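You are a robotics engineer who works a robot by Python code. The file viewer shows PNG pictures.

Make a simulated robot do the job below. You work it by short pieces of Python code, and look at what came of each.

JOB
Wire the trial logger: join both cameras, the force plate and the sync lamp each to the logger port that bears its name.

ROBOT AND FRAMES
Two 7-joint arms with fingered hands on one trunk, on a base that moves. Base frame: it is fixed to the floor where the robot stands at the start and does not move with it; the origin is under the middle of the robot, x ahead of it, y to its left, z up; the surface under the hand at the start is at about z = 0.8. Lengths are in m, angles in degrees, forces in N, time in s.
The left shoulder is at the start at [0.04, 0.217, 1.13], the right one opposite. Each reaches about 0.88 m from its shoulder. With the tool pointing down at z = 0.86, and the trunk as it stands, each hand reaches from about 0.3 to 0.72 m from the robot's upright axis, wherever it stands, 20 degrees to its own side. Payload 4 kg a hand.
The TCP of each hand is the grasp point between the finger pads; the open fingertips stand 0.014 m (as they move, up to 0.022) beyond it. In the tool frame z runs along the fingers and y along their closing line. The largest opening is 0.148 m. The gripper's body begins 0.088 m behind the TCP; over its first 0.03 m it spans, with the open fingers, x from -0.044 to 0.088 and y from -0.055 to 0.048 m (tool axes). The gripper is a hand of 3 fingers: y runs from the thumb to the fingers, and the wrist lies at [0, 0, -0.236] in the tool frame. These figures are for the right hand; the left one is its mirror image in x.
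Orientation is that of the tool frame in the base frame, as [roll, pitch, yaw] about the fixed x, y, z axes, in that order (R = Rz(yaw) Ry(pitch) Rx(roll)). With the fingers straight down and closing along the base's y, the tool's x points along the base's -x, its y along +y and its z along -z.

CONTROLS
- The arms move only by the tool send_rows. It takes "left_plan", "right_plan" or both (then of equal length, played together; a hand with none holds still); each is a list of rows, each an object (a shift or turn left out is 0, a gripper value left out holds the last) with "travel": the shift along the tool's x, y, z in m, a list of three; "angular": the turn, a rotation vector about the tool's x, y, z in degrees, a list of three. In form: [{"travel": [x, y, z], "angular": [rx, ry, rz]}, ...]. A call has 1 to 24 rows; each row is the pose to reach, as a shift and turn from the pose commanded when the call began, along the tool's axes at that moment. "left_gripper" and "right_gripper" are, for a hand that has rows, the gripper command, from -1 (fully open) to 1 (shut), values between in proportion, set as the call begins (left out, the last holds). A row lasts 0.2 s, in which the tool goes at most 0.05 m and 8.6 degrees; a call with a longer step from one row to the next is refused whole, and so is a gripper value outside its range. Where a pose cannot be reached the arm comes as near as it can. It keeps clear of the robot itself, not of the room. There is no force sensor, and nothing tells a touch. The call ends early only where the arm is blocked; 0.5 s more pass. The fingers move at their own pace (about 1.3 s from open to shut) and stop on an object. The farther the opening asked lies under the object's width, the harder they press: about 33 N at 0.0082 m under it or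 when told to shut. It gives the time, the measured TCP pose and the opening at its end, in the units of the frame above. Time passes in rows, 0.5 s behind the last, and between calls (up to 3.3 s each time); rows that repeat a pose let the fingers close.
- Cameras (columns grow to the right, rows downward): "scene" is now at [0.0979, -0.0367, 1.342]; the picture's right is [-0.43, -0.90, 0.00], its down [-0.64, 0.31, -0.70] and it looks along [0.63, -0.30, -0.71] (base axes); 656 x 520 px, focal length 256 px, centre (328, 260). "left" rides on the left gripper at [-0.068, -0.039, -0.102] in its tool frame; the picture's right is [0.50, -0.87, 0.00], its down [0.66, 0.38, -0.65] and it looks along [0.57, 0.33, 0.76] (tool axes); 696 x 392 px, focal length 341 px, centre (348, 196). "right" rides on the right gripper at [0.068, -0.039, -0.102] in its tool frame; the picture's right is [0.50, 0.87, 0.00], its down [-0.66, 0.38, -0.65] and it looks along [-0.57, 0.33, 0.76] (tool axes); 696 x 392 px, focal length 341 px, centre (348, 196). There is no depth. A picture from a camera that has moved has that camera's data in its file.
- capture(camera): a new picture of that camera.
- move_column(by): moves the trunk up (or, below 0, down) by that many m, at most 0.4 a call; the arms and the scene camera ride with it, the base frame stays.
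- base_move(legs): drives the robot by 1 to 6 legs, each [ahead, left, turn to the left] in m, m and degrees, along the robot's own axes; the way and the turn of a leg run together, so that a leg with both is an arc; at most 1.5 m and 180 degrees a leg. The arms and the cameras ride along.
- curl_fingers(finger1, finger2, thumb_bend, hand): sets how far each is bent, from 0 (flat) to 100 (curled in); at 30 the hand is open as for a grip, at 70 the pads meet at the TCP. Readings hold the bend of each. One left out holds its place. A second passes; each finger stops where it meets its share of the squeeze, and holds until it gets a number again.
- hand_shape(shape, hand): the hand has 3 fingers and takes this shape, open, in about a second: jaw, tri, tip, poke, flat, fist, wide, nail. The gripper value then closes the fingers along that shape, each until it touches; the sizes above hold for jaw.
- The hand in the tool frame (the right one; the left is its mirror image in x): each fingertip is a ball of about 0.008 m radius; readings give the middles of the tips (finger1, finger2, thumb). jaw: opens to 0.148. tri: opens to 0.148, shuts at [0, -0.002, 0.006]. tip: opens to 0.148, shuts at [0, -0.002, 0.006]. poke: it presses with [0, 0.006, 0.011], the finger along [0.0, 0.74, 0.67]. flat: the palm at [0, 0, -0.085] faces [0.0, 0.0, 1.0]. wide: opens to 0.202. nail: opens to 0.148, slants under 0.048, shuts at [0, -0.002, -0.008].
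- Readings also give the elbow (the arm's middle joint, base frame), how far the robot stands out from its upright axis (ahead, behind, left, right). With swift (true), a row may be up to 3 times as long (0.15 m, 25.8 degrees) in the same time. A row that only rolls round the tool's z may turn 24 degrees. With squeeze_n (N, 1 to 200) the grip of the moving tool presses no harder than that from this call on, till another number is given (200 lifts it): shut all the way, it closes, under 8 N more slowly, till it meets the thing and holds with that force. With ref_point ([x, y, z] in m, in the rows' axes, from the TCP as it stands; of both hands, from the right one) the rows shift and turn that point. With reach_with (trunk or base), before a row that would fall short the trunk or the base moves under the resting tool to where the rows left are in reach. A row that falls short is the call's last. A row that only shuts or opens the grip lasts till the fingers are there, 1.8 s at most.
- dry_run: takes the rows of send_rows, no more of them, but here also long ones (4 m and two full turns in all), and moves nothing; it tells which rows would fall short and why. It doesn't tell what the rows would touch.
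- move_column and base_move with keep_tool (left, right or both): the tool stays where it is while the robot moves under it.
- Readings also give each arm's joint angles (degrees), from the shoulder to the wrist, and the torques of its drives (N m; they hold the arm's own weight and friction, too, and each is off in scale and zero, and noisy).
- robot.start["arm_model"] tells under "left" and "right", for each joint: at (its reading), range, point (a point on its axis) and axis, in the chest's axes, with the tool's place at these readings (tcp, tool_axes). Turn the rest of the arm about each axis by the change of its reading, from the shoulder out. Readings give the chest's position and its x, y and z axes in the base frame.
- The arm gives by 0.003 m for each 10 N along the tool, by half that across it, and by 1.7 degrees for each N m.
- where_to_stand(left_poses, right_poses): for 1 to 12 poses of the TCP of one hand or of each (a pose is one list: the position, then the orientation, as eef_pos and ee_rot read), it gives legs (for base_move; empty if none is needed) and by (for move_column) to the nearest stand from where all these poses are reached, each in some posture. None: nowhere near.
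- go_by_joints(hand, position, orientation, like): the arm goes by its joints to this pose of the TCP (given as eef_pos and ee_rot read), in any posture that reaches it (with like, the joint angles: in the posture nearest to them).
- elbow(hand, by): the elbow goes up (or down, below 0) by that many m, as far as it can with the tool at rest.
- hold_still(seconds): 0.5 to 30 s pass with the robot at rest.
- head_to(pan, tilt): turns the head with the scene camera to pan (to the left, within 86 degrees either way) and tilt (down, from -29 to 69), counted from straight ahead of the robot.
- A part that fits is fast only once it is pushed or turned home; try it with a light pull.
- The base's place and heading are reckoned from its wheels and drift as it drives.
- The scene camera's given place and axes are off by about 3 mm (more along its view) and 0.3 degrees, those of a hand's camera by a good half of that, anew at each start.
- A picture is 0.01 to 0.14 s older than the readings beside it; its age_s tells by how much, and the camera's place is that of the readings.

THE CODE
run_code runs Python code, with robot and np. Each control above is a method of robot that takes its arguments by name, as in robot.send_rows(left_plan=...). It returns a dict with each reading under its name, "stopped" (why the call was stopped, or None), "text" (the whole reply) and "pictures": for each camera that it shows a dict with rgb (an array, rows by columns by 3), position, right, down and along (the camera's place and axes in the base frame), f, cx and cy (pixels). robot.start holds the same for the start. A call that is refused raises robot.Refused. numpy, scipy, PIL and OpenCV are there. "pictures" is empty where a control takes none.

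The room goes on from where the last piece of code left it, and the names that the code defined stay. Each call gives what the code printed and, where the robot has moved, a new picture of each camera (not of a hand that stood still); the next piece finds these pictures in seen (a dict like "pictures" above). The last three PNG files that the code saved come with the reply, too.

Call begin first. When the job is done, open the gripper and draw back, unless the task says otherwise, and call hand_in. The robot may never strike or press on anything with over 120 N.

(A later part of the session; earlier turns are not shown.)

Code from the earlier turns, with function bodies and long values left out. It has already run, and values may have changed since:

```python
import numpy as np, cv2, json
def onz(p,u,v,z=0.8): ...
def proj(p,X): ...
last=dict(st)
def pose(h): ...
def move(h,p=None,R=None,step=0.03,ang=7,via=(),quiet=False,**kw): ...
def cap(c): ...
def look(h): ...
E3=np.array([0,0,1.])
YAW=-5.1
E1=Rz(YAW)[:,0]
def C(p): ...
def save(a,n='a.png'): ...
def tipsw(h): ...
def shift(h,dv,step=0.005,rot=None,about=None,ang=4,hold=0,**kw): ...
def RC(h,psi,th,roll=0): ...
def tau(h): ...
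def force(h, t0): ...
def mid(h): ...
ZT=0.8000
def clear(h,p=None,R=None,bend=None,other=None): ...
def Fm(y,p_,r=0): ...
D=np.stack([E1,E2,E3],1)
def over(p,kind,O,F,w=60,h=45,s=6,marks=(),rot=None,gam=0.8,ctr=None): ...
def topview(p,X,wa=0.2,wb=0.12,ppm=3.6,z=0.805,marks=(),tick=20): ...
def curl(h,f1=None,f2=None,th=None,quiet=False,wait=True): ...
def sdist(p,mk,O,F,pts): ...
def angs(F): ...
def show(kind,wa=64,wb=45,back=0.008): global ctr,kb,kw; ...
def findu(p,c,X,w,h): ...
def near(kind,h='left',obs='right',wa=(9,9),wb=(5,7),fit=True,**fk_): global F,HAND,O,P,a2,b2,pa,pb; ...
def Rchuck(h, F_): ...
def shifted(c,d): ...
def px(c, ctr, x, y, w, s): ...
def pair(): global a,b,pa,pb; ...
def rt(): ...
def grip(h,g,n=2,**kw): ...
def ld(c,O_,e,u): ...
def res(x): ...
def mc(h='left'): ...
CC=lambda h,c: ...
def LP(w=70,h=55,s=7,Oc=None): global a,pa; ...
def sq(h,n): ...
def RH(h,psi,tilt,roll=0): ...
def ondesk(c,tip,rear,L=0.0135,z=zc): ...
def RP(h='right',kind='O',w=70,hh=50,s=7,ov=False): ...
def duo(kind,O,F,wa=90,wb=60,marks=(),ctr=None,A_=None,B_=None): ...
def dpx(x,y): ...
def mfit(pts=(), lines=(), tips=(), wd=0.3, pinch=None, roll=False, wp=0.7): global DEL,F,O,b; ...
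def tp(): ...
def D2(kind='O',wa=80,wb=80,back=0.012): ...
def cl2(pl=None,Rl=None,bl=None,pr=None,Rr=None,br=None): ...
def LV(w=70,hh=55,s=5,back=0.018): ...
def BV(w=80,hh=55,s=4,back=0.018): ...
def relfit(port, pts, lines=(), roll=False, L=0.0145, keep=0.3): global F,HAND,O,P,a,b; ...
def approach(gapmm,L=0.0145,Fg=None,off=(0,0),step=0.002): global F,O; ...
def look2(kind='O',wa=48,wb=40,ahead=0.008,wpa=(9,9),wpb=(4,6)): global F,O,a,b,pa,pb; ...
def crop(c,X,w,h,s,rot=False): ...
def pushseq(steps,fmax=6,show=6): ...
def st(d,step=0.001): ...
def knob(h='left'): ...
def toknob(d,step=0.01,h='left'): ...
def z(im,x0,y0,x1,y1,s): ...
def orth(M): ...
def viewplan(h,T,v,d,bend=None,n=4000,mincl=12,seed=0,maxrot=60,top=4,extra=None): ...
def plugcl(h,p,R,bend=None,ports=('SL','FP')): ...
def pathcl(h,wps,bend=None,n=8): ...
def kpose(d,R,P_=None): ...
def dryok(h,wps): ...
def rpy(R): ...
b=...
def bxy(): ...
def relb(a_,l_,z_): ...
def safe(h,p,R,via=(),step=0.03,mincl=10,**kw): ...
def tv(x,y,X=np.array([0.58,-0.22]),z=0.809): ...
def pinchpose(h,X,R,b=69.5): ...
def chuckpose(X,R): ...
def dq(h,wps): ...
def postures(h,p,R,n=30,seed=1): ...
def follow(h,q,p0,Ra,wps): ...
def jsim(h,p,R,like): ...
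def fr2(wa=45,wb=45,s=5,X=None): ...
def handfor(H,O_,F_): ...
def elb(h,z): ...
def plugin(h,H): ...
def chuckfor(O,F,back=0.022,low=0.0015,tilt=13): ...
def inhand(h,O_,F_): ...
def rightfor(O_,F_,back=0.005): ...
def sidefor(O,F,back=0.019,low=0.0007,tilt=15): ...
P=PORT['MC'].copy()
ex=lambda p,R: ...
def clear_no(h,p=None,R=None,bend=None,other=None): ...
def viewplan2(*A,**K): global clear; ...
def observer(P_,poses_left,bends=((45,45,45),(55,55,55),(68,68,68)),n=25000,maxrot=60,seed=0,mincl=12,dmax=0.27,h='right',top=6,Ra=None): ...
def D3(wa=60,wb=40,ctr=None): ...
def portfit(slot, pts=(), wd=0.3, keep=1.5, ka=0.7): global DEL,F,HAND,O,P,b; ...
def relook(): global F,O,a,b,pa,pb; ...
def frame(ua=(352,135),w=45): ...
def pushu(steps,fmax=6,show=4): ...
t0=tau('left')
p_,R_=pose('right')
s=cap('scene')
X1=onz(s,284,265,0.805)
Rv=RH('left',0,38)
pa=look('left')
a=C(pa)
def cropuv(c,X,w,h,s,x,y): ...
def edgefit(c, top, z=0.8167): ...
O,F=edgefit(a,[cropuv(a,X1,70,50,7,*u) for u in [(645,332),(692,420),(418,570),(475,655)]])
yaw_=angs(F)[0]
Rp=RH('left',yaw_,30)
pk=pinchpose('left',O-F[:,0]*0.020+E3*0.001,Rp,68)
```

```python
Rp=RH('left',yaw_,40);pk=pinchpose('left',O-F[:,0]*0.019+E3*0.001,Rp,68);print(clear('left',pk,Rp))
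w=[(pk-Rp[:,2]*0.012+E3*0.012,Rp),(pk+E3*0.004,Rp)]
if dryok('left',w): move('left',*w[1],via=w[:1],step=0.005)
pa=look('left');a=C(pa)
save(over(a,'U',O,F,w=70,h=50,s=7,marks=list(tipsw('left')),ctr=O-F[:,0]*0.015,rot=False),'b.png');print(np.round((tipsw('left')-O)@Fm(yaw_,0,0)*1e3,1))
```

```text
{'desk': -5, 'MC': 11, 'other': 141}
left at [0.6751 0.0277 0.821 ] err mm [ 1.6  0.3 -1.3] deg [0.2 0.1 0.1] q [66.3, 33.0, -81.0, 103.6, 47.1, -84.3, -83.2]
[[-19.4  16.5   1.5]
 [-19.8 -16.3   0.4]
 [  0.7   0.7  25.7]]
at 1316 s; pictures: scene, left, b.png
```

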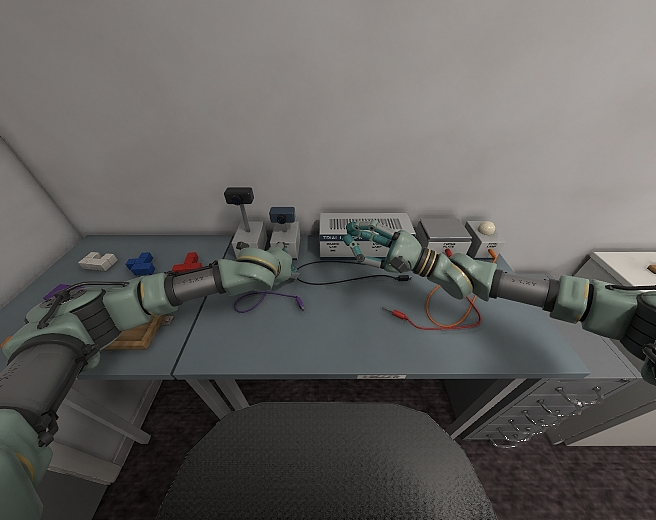

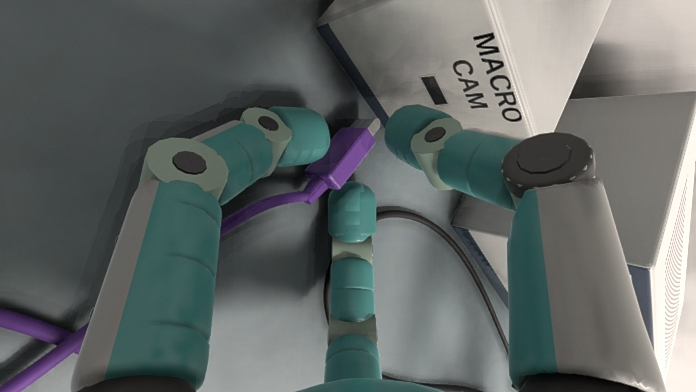

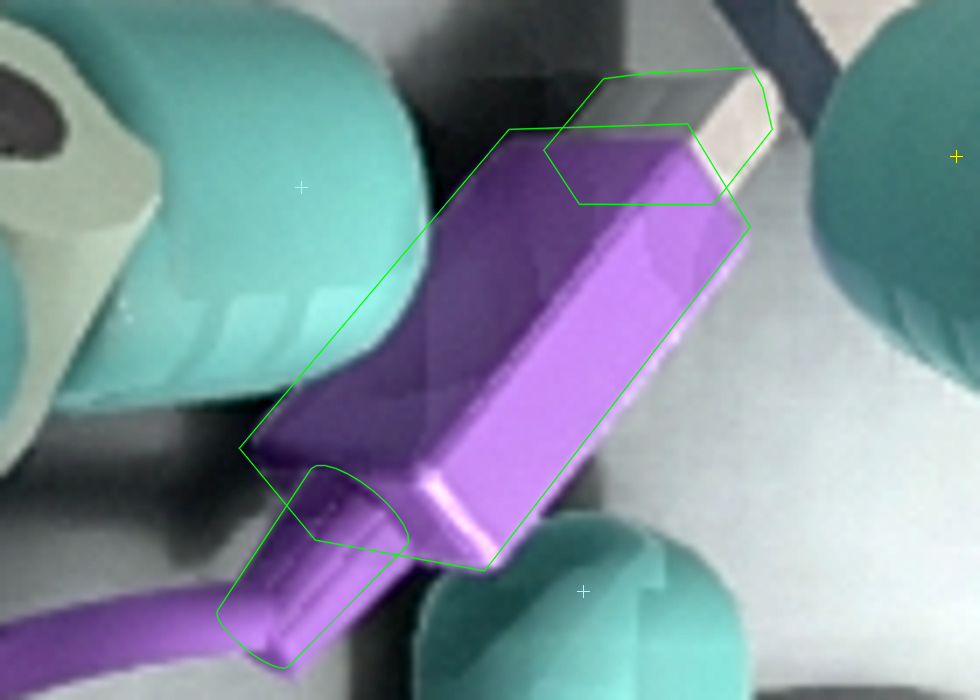

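```python
sq('left',18);curl('left',66.3,66.3);shift('left',[0,0,-0.0017],step=0.001);curl('left',68,68);curl('left',70,70)
shift('left',[0,0,0.006],step=0.002)
def own(s=4): return cv2.resize(cap('left')['rgb'][95:215,295:405],None,fx=s,fy=s,interpolation=cv2.INTER_CUBIC)
def ptest(steps,fmax,dirv=E1):
    ims=[own()];tot=0
    for d in steps:
        shift('left',dirv*d*1e-3,step=0.0015,hold=1);tot+=d;F_=force('left',t0)
        print('cmd %.1f'%tot,'tcp',np.round((pose('left')[0]-p00)@D*1e3,1),'F',np.round(F_,1),np.round(np.array(last['left_fingertips'][:2])*1e3,1).tolist());ims.append(own())
        if np.linalg.norm(F_)>fmax or last.get('stopped'): break
    return ims
shift('left',E1*0.003,step=0.0015,hold=1);t0=tau('left');p00=pose('left')[0]
ims=ptest([2]*6,9);save(np.hstack([ims[0]]+ims[-3:]))
```

```text
bend [66.0, 66.0, 62.0] tips [[-12.5, 7.5, 5.4], [13.0, 7.8, 6.9], [-0.2, -22.7, 5.9]]
bend [68.0, 68.0, 62.0] tips [[-10.5, 5.0, 6.2], [11.0, 5.5, 5.3], [-0.2, -22.7, 5.9]]
bend [68.0, 67.0, 62.0] tips [[-10.2, 4.0, 6.6], [10.9, 3.9, 7.5], [-0.2, -22.7, 5.9]]
cmd 2.0 tcp [ 2.5  0.4 -0.1] F [ 1.9 -0.4 -1.1] [[-9.5, 4.0, 7.9], [9.8, 4.8, 8.0]]
cmd 4.0 tcp [ 4.5 -1.4  0. ] F [ 0.5 -0.4 -1.4] [[-11.5, 5.1, 7.7], [8.8, 5.6, 7.7]]
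cmd 6.0 tcp [ 5.2 -0.7  0.2] F [-2.2 -0.1 -0.4] [[-12.9, 5.7, 6.6], [6.7, 4.4, 5.2]]
cmd 8.0 tcp [ 6.  -0.3 -1.6] F [-2.4  0.2 -1.6] [[-13.9, 6.4, 6.5], [6.9, 5.7, 6.6]]
cmd 10.0 tcp [ 9.4 -1.   0.1] F [-1.5 -0.3 -0.8] [[-12.4, 5.9, 6.6], [5.9, 4.3, 4.6]]
cmd 12.0 tcp [10.5 -0.8  0.6] F [-0.7 -1.3 -1.9] [[-9.0, 8.0, 5.9], [10.6, 5.8, 8.7]]
at 1330 s; pictures: scene, left, a.png
```

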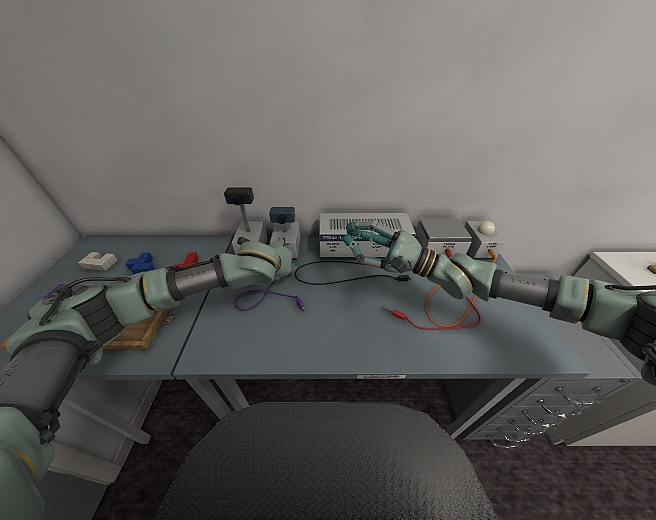

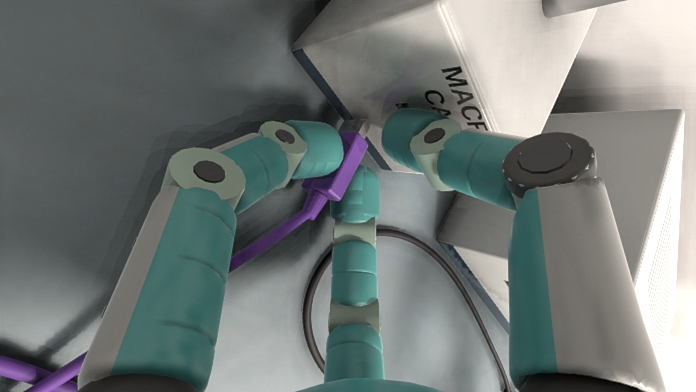

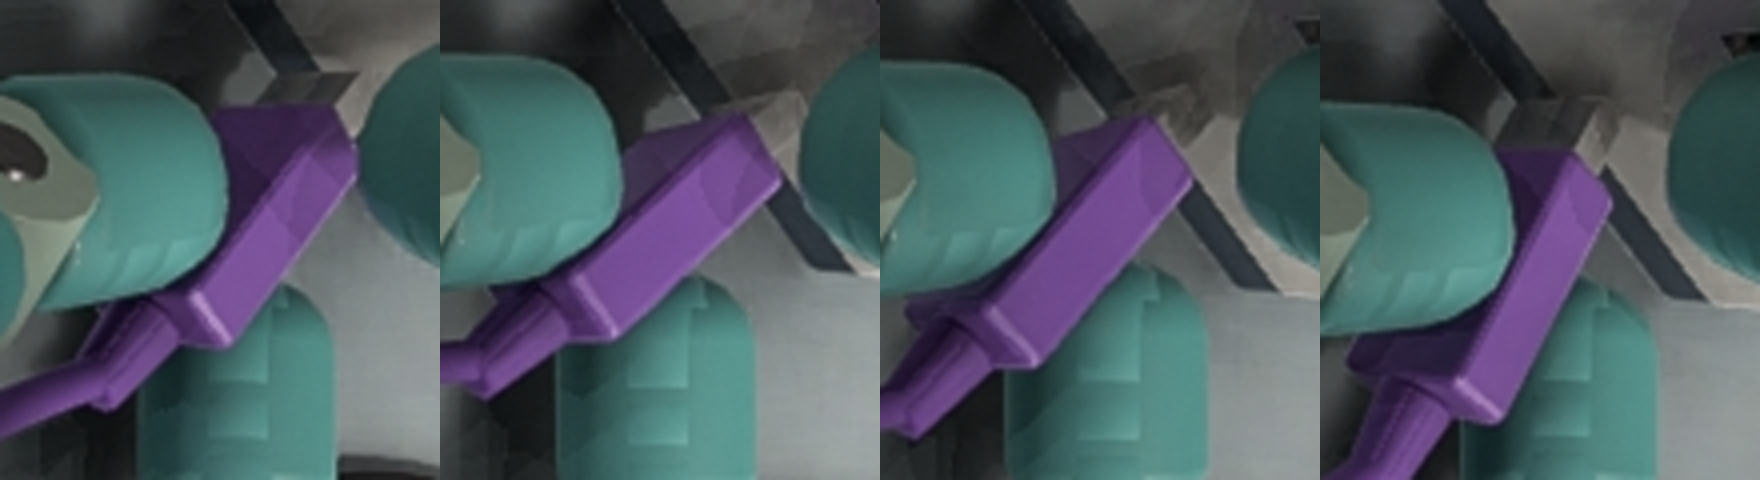

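```python
shift('left',-E1*0.006,step=0.002);shift('left',[0,0,-0.0055],step=0.002)
curl('left',66,66);shift('left',-E1*0.007+E3*0.0005,step=0.002)
ims=[own()]
sq('left',40);curl('left',68,68);curl('left',71,71);ims.append(own());curl('left',74,74);ims.append(own())
shift('left',[0,0,0.006],step=0.002);ims.append(own());print(last['left_fingertips']);save(np.hstack(ims))
```

```text
bend [66.0, 66.0, 62.0] tips [[-13.1, 7.9, 6.1], [12.8, 8.4, 6.7], [0.2, -21.8, 6.2]]
bend [68.0, 68.0, 62.0] tips [[-9.9, 5.1, 5.7], [11.6, 5.1, 6.2], [0.2, -21.8, 6.2]]
bend [69.0, 68.0, 62.0] tips [[-10.2, 2.7, 6.9], [9.9, 2.8, 8.9], [0.2, -21.8, 6.2]]
bend [70.0, 68.0, 62.0] tips [[-9.5, 2.0, 5.3], [11.0, 4.6, 5.6], [0.2, -21.8, 6.2]]
[[-0.0095, 0.002, 0.0053], [0.011, 0.0046, 0.0056], [0.0002, -0.0218, 0.0062]]
at 1343 s; pictures: scene, left, a.png
```

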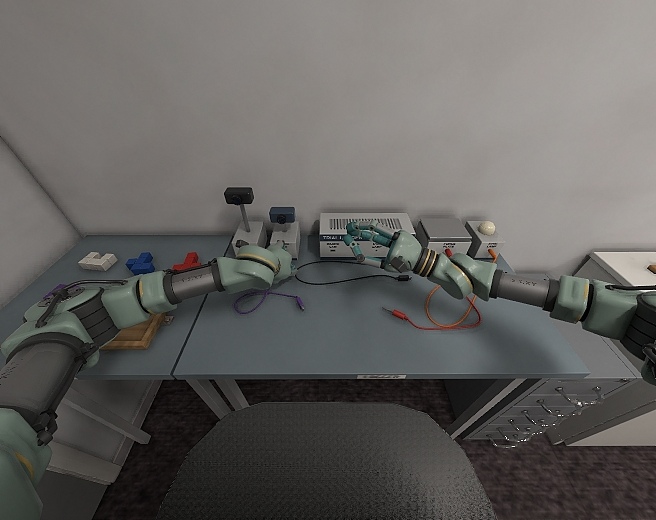

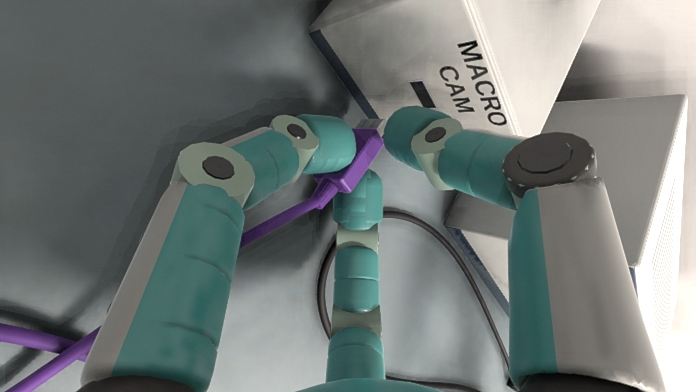

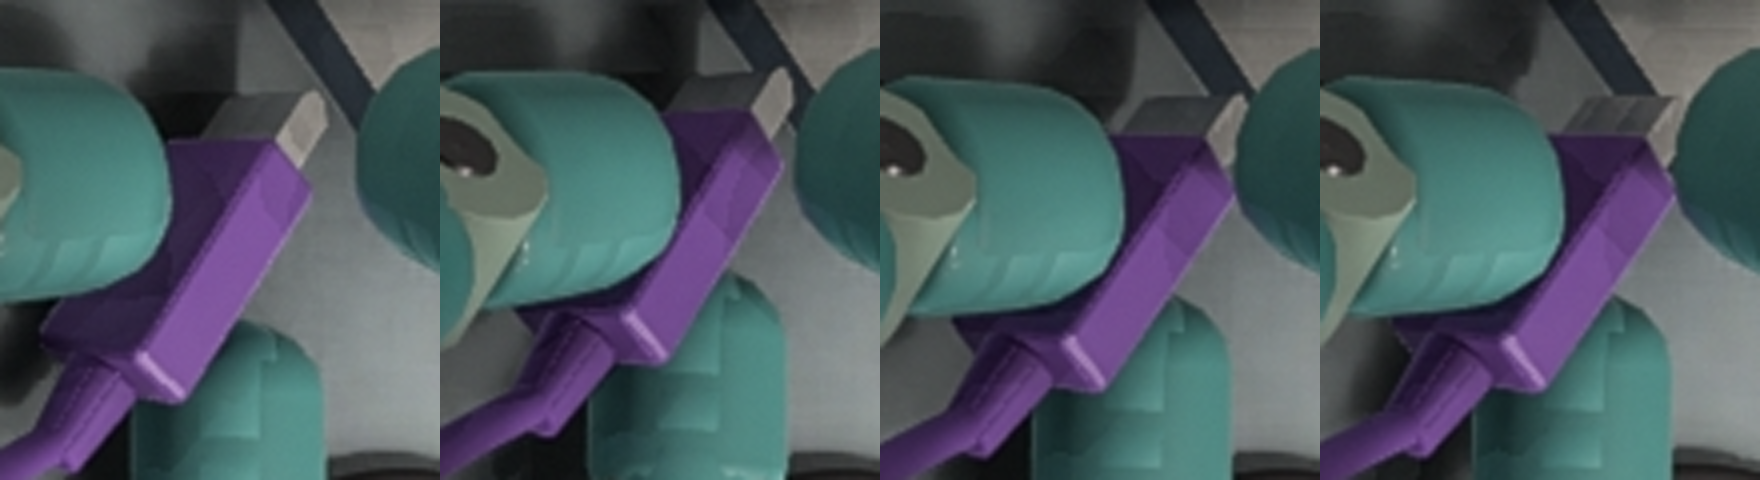

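```python
shift('left',E1*0.003,step=0.0015,hold=1);t0=tau('left');p00=pose('left')[0]
ims=ptest([2]*6,12);save(np.hstack([ims[0]]+ims[-3:]))
```

```text
cmd 2.0 tcp [ 1.5  0.8 -1.1] F [ 1.1 -0.8 -0.4] [[-9.5, 2.0, 5.3], [11.0, 4.6, 5.6]]
cmd 4.0 tcp [ 3.6  0.7 -0.6] F [ 2.2 -0.8 -1. ] [[-9.5, 2.0, 5.3], [11.0, 4.6, 5.6]]
cmd 6.0 tcp [5.2 0.7 0.7] F [-1.9  0.1  0.5] [[-9.5, 2.0, 5.3], [11.0, 4.6, 5.6]]
cmd 8.0 tcp [5.7 0.1 0.5] F [-4.3  0.6  0. ] [[-9.5, 2.8, 5.2], [11.2, 4.8, 4.6]]
cmd 10.0 tcp [ 8.5 -0.2  0.7] F [-6.1  0.8  0.7] [[-9.1, 3.9, 4.9], [11.3, 4.9, 6.3]]
cmd 12.0 tcp [10.4  1.5  0.9] F [-7.6  0.2  0.8] [[-8.9, 4.5, 2.5], [11.7, 6.2, 4.7]]
at 1348 s; pictures: scene, left, a.png
```

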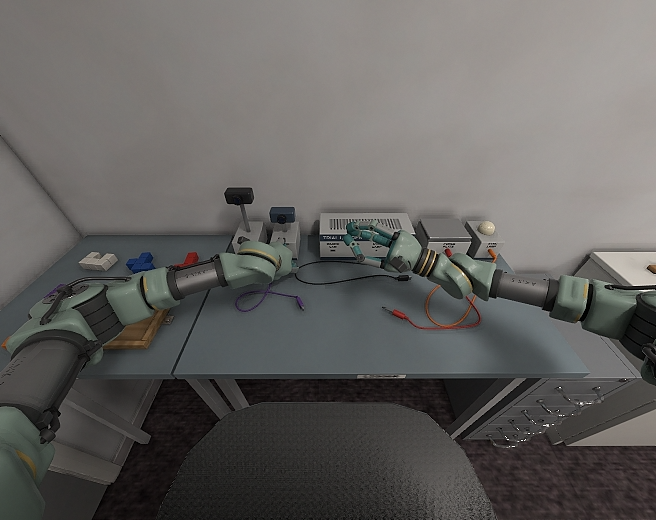

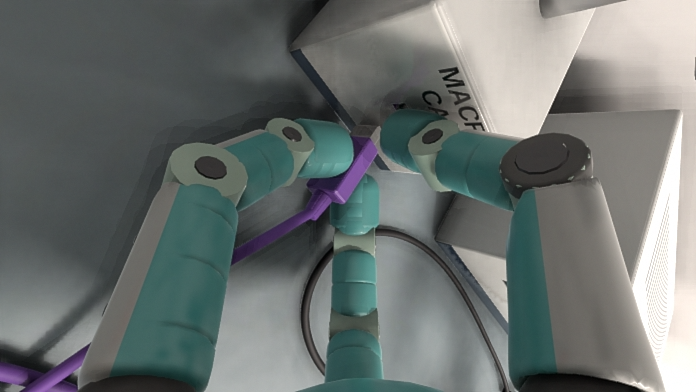

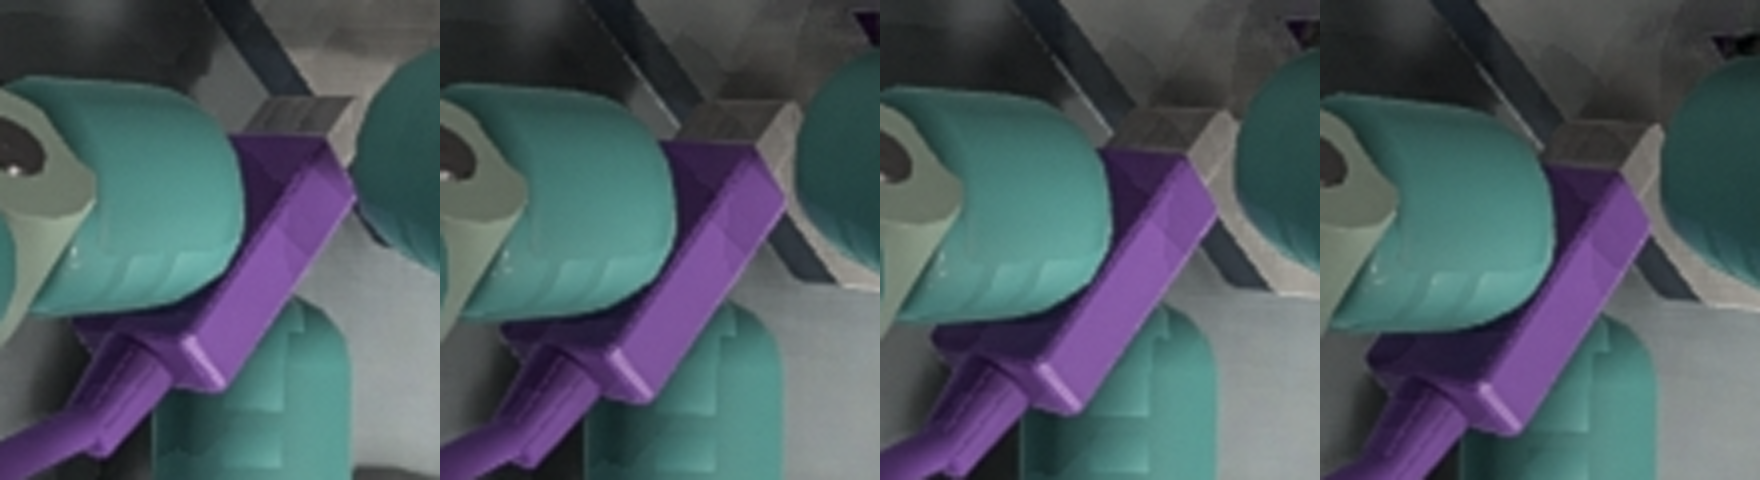

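```python
shift('left',-E1*0.012,step=0.003);shift('left',-E1*0.02+E3*0.02,step=0.005)
p_,R_=pose('left');Fo=Fm(yaw_,0,-90);HLe=inhand('left',mid('left')+Fo[:,0]*0.015,Fo)
s=cap('scene');print(onz(s,301,303,0.808),relb(0.56,0,0.809))
save(topview(s,np.array([0.58,-0.02]),wa=0.3,wb=0.17,ppm=2.4,tick=50),'b.png')
```

```text
[ 0.5411 -0.0188  0.808 ] [ 0.5747 -0.0895  0.809 ]
at 1352 s; pictures: scene, left, b.png
```

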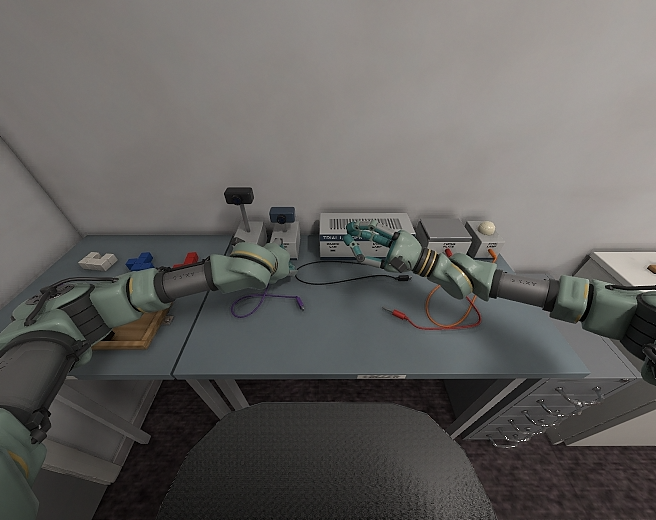

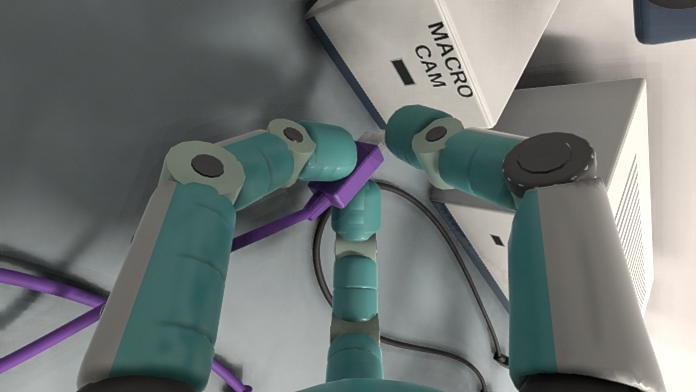

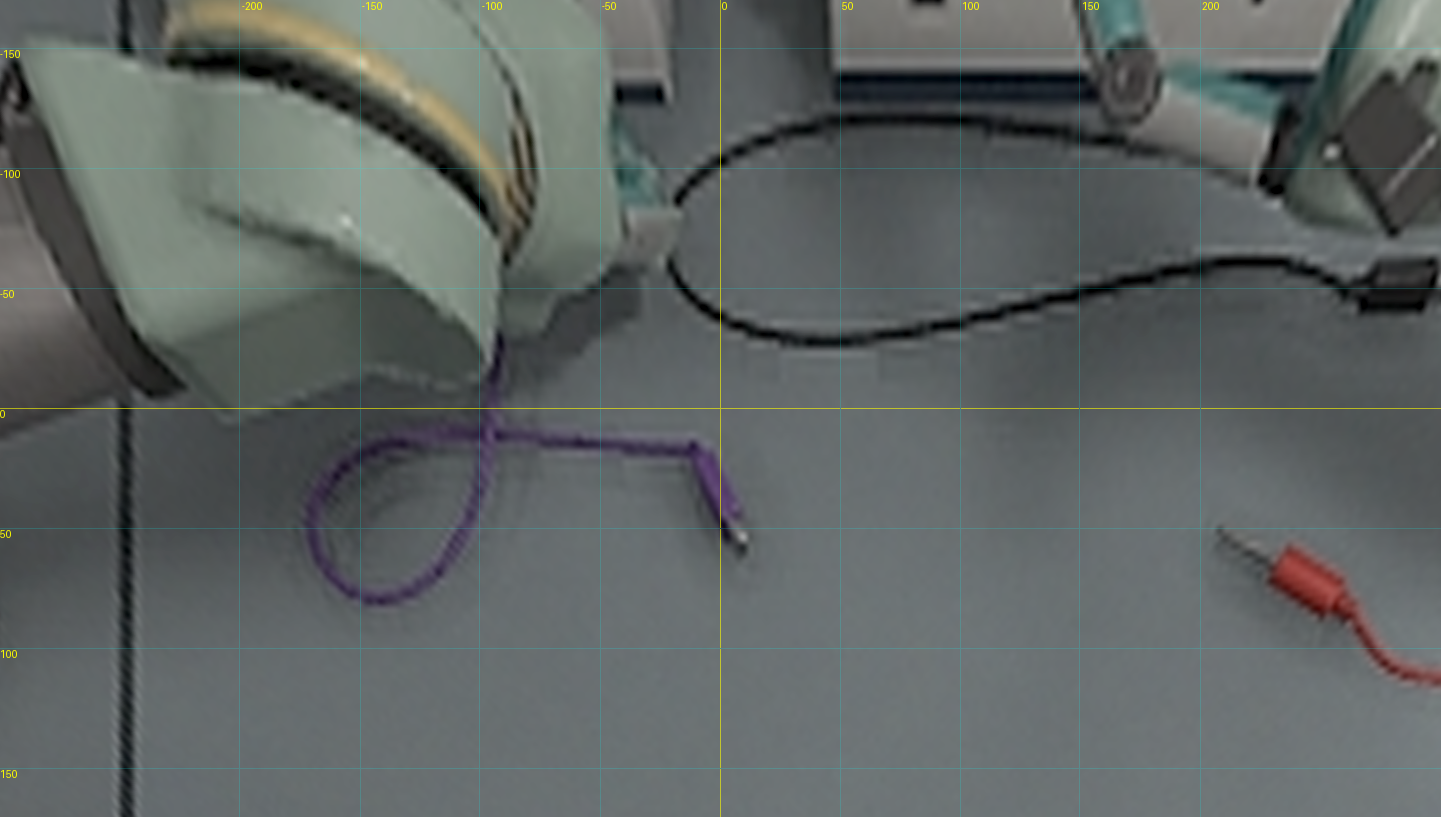

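```python
p_,R_=pose('right');safe('right',p_+np.array([-0.04,-0.12,0.03]),R_,step=0.02)
Od=tv(62,5,X=np.array([0.58,-0.02]),z=0.809);Fd=Fm(-72,0,-90)
w=[handfor(HLe,(Od+O)/2+E3*0.035-E1*0.02,Fm(-35,0,-90)),handfor(HLe,Od+E3*0.025,Fd),handfor(HLe,Od+E3*0.006,Fd)]
elb('left',1.1);print(pathcl('left',w))
if dryok('left',w):
    move('left',*w[0],step=0.012,ang=4);elb('left',1.1);move('left',*w[1],step=0.012,ang=4);move('left',*w[2],step=0.005)
    print(last['left_elbow'],np.round((tipsw('left')[:,2]-ZT)*1e3,1))
```

```text
right at [ 0.5441 -0.2663  1.0134] err mm [ 0.5  0.3 -1.2] deg [ 0.1 -0.  -0.2] q [81.3, 64.0, -102.3, 101.7, -132.1, -43.9, -71.2]
  elbow [0.4143, 0.316, 1.0936] [89.1, 32.8, -110.1, 109.0, 49.8, -76.8, -63.6]
{'desk': 0, 'MC': 33, 'other': 195, 'L1': 94, 'MChead': 73}
left at [ 0.6042 -0.0166  0.8481] err mm [ 1.5 -0.2  0.1] deg [-0.1 -0.  -0.2] q [91.6, 38.9, -114.3, 114.1, 40.0, -46.4, -92.3]
  elbow [0.3993, 0.3535, 1.109] [91.6, 38.9, -114.3, 114.1, 40.0, -46.4, -92.3]
left at [ 0.5685 -0.0668  0.8372] err mm [-0.4  0.9 -0.8] deg [ 0.2  0.  -0.1] q [105.9, 26.3, -140.5, 99.4, 34.4, 9.2, -125.0]
left at [ 0.5686 -0.0681  0.8193] err mm [-0.3 -0.4  0.3] deg [0.2 0.1 0. ] q [102.7, 26.6, -138.9, 98.2, 33.6, 8.1, -125.6]
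[0.4202, 0.2858, 1.1634] [16.4 14.3 33.2]
at 1362 s; pictures: scene, right, left
```

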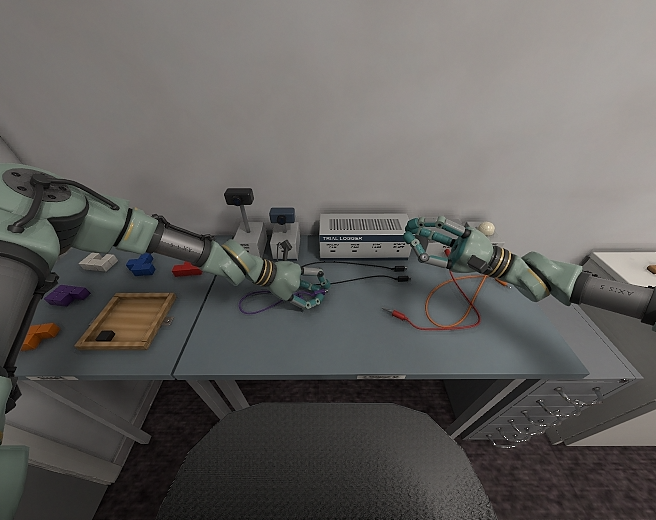

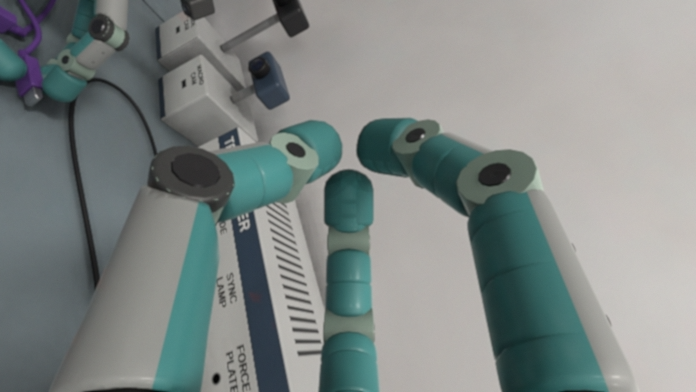

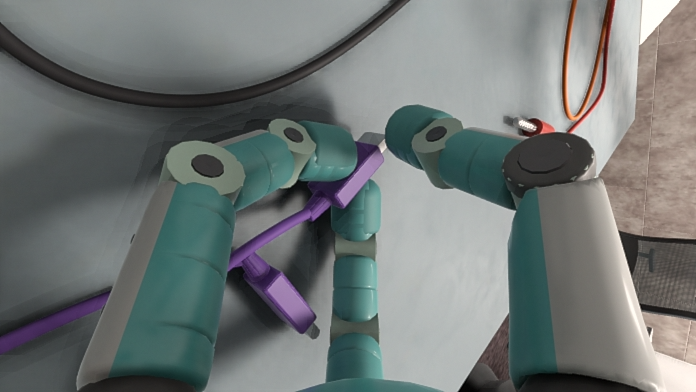

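```python
shift('left',[0,0,-0.003],step=0.0015);curl('left',67.5,67.5);curl('left',64,64,58)
shift('left',-Fd[:,0]*0.005+E3*0.03,step=0.006)
yh=-72;Fh=Fm(yh,0,0);Oh=relb(0.55,0.0,0.89)
Rlw=RH('left',yh,25);safe('left',Od-Fh[:,0]*0.10+E3*0.085,Rlw,step=0.015)
pa=look('left');a=C(pa);O=Od.copy();F=Fd.copy()
save(over(a,'U',O,F,w=70,h=50,s=7,ctr=O-F[:,0]*0.015,rot=False),'b.png');print(last['left_elbow'])
```

```text
bend [71.0, 66.0, 62.0] tips [[-6.7, 5.2, 2.7], [16.9, 4.4, 3.4], [0.0, -23.2, 5.8]]
bend [64.0, 64.0, 57.0] tips [[-20.4, 11.6, -0.1], [19.1, 6.1, 4.3], [0.0, -32.1, 5.8]]
left at [0.5473 0.016  0.8936] err mm [ 0.1 -0.2 -0.4] deg [-0.2 -0.  -0.3] q [104.1, 48.3, -135.2, 106.4, 25.5, 21.7, -135.9]
[0.3569, 0.4084, 1.1577]
at 1372 s; pictures: scene, left, b.png
```

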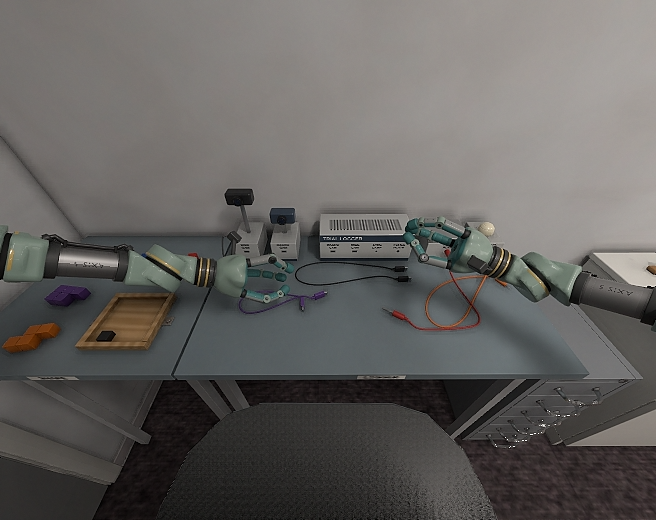

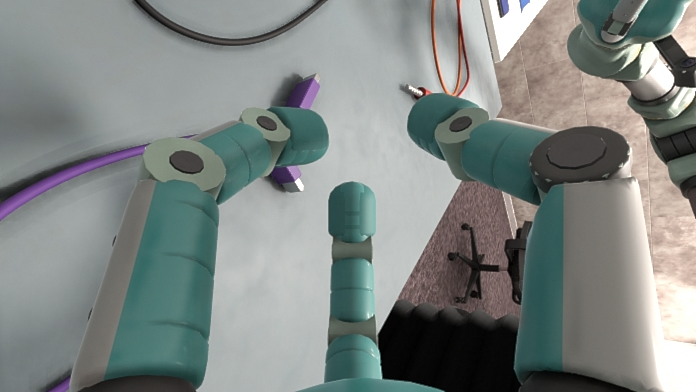

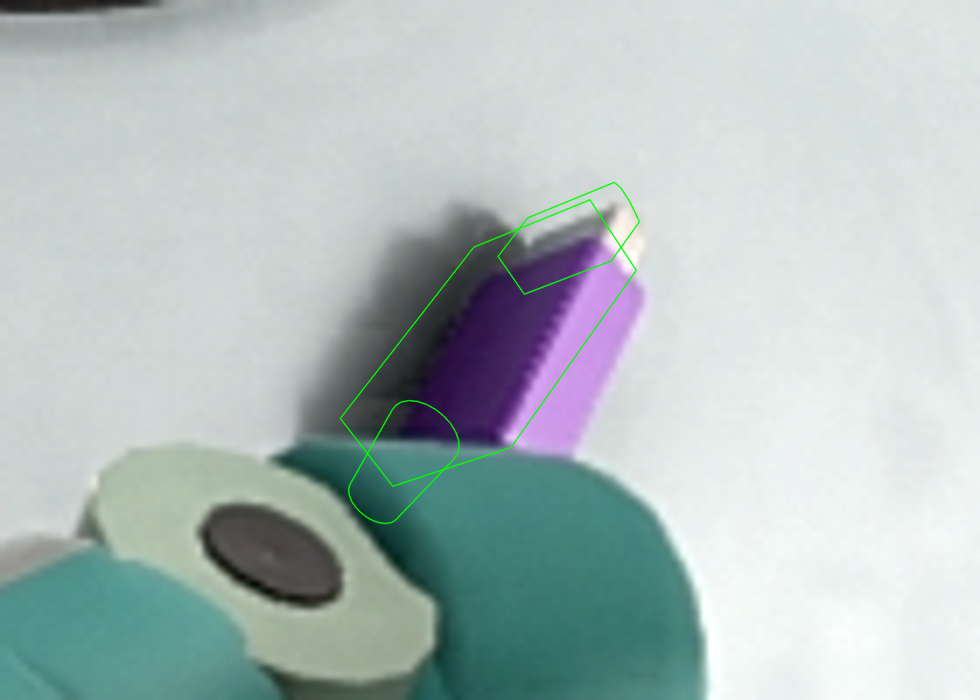

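```python
cu=lambda x,y:cropuv(a,O-F[:,0]*0.015,70,50,7,x,y)
fl,fr_=onz(a,*cu(600,240),0.8167),onz(a,*cu(646,298),0.8167);l2,r2=onz(a,*cu(503,435),0.8167),onz(a,*cu(578,450),0.8167)
e=(fl-l2)/np.linalg.norm(fl-l2)+(fr_-r2)/np.linalg.norm(fr_-r2);yw=np.degrees(np.arctan2(e[1],e[0]))-YAW
O=(fl+fr_)/2-E3*0.0077;F=Fm(yw,0,-90);print(O,yw)
curl('right',64,64,35)
Rr=RC('right',yw+180,48);pk=pinchpose('right',O-F[:,0]*0.005+E3*0.001,Rr,68)
hov=pk-Rr[:,2]*0.022+E3*0.006
w=[(hov+np.array([0,-0.06,0.08]),RC('right',95,55)),(hov+E3*0.03,Rr),(hov,Rr)]
print(pathcl('right',w),dq('right',w+[(pk,Rr)]))
```

```text
[ 0.5667 -0.0806  0.809 ] -63.68017565012949
bend [64.0, 64.0, 36.0] tips [[15.7, 10.4, 6.1], [-15.6, 8.7, 5.9], [-0.1, -75.8, 6.4]]
{'desk': 15, 'L1': 36, 'other': 20} ok
at 1375 s; pictures: scene, right
```

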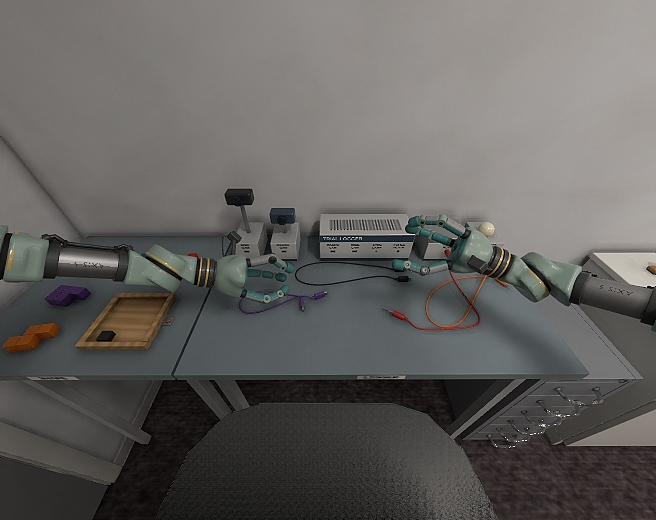

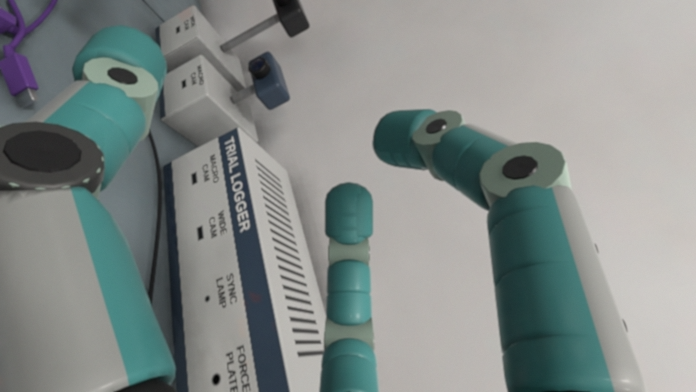

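```python
move('right',*w[2],via=w[:2],step=0.015,ang=5);print(last['right_elbow'])
DEL=np.zeros(3);pair();D2('U',wa=60,wb=60)
```

```text
right at [ 0.5722 -0.0948  0.8388] err mm [ 1.1 -3.1 -0.2] deg [-0.3 -0.  -0.2] q [99.0, 7.4, -147.0, 54.1, -146.6, -79.5, 85.2]
[0.3967, -0.3254, 1.142]
at 1385 s; pictures: scene, right, a.png
```

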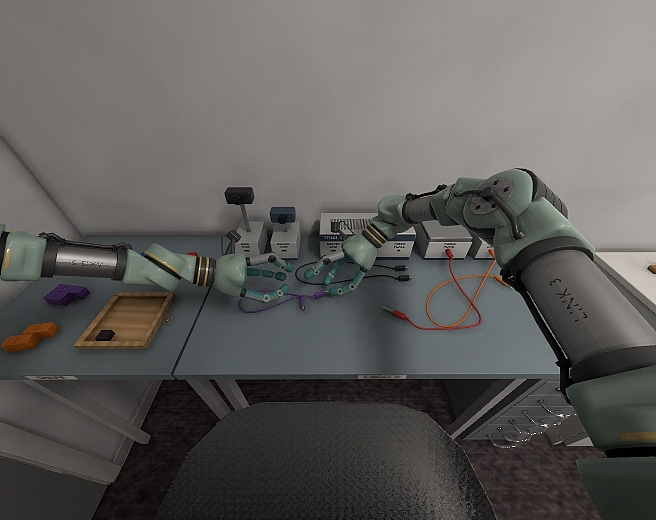

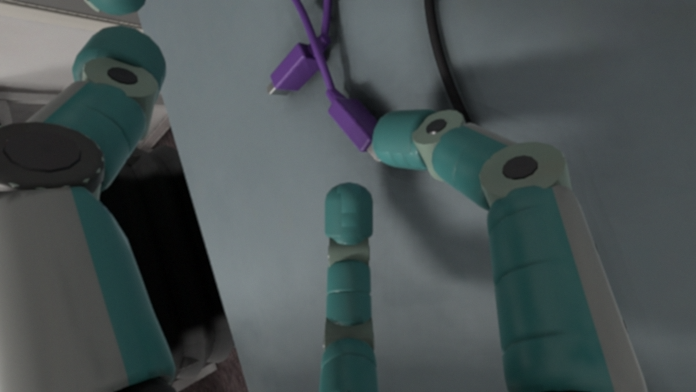

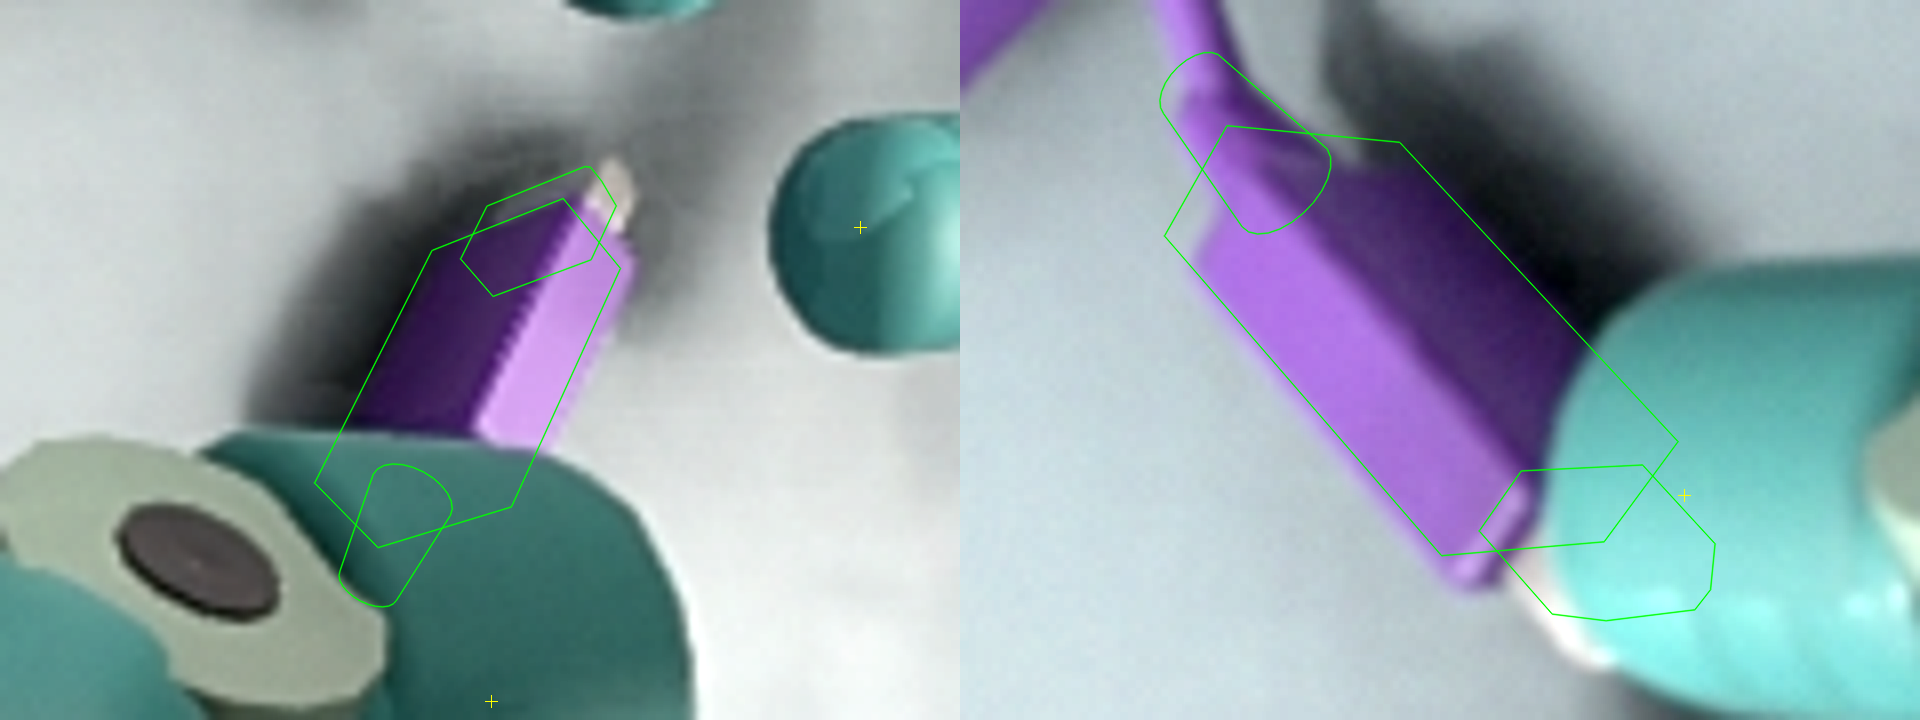

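```python
Ob,Fb=edgefit(b,[dpx(*u)[1] for u in [(1463,588),(1530,495),(1195,262),(1248,182)]]);print((Ob-O)@D*1e3,angs(Fb))
Rr=RC('right',angs(Fb)[0]+180,48);pk=pinchpose('right',Ob-Fb[:,0]*0.0035+E3*0.001,Rr,68)
curl('right',65,65,35)
w=[(pk+E3*0.018,Rr),(pk+E3*0.005,Rr)]
if dryok('right',w+[(pk,Rr)]): move('right',*w[1],via=w[:1],step=0.005)
pair();print('tips rel front',np.round((tipsw('right')-Ob)@Fm(angs(Fb)[0],0,0)*1e3,1));DEL=O-Ob+np.array([0,0,0]);b=shifted(b,DEL);F=Fb;D2('U',wa=60,wb=60)
```

```text
len 27.3 width 7.0
[ 0.27   -2.7517  0.    ] [-64.3286  -0.     -90.    ]
bend [65.0, 65.0, 36.0] tips [[15.5, 9.3, 5.4], [-14.1, 8.9, 6.4], [-0.1, -75.8, 6.4]]
right at [ 0.5658 -0.0824  0.8248] err mm [ 0.1 -1.8  1.5] deg [0.2 0.1 0.2] q [97.6, 6.6, -146.9, 54.8, -146.9, -76.9, 83.4]
tips rel front [[  0.2  14.8   5.1]
 [ -0.7 -14.8   4.7]
 [-57.2  -1.1  67.8]]
at 1389 s; pictures: scene, right, a.png
```

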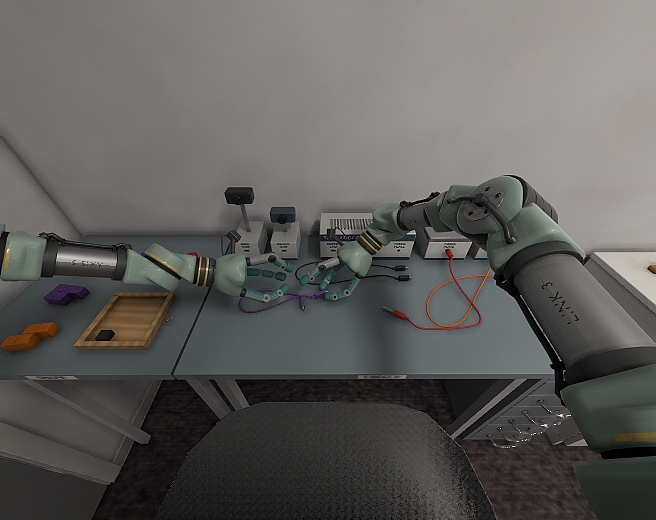

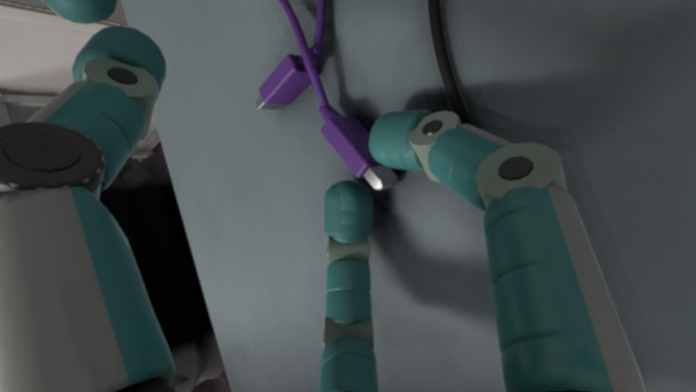

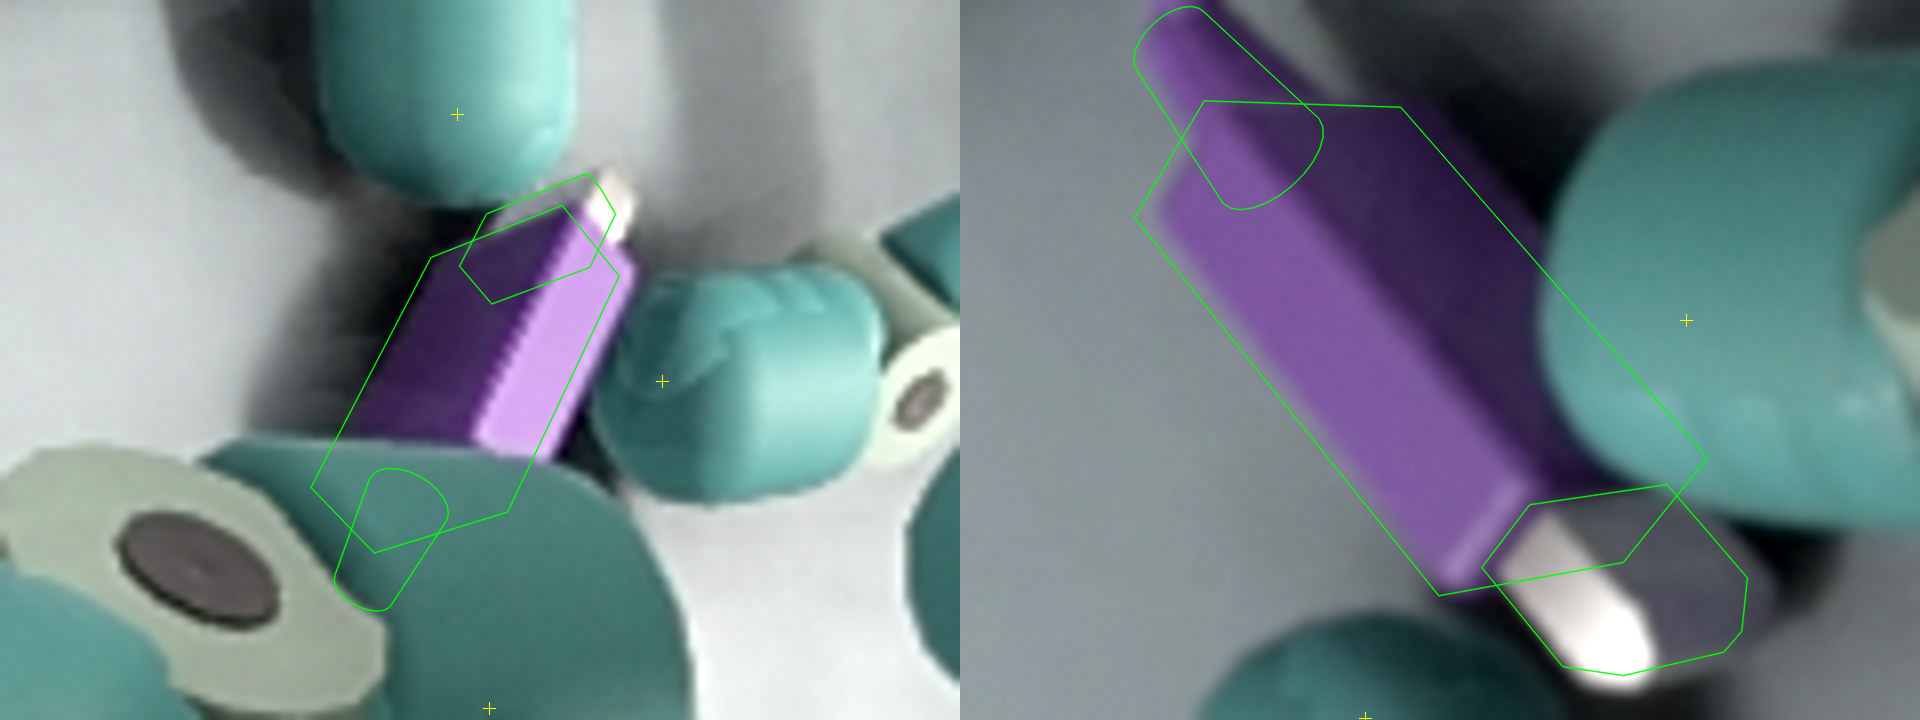

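```python
shift('right',-F[:,0]*0.0025-E3*0.0036,step=0.0015);print(np.round((tipsw('right')-Ob)@Fm(angs(Fb)[0],0,0)*1e3,1))
def ownr(s=4): return np.clip(cv2.resize(cap('right')['rgb'][95:215,295:405],None,fx=s,fy=s,interpolation=cv2.INTER_CUBIC)*1.3,0,255).astype(np.uint8)
ims=[ownr()]
sq('right',22)
for v in (67,68.5,70.5):
    curl('right',v,v)
ims.append(ownr());shift('right',[0,0,0.02],step=0.004);ims.append(ownr());save(np.hstack(ims))
p_,R_=pose('right');Op=mid('right')+F[:,0]*0.0045;HR=(R_.T@(Op-p_),R_.T@F)
w=[(p_+[0,0,0.04],R_),handfor(HR,Oh,Fh)];print(pathcl('right',w),dq('right',w))
```

```text
[[ -2.3  17.1  -0.2]
 [ -3.2 -12.5  -0.6]
 [-59.7   1.2  62.5]]
bend [67.0, 67.0, 36.0] tips [[12.5, 7.3, 5.3], [-12.9, 6.5, 5.8], [-0.1, -75.8, 6.4]]
bend [69.0, 67.0, 36.0] tips [[8.9, 6.5, 5.9], [-12.3, 6.8, 5.8], [-0.1, -75.8, 6.4]]
bend [68.0, 68.0, 36.0] tips [[11.6, 2.6, 7.5], [-10.0, 2.7, 7.0], [-0.1, -75.8, 6.4]]
{'desk': 29, 'L1': 47, 'other': 8} ok
at 1399 s; pictures: scene, right, a.png
```

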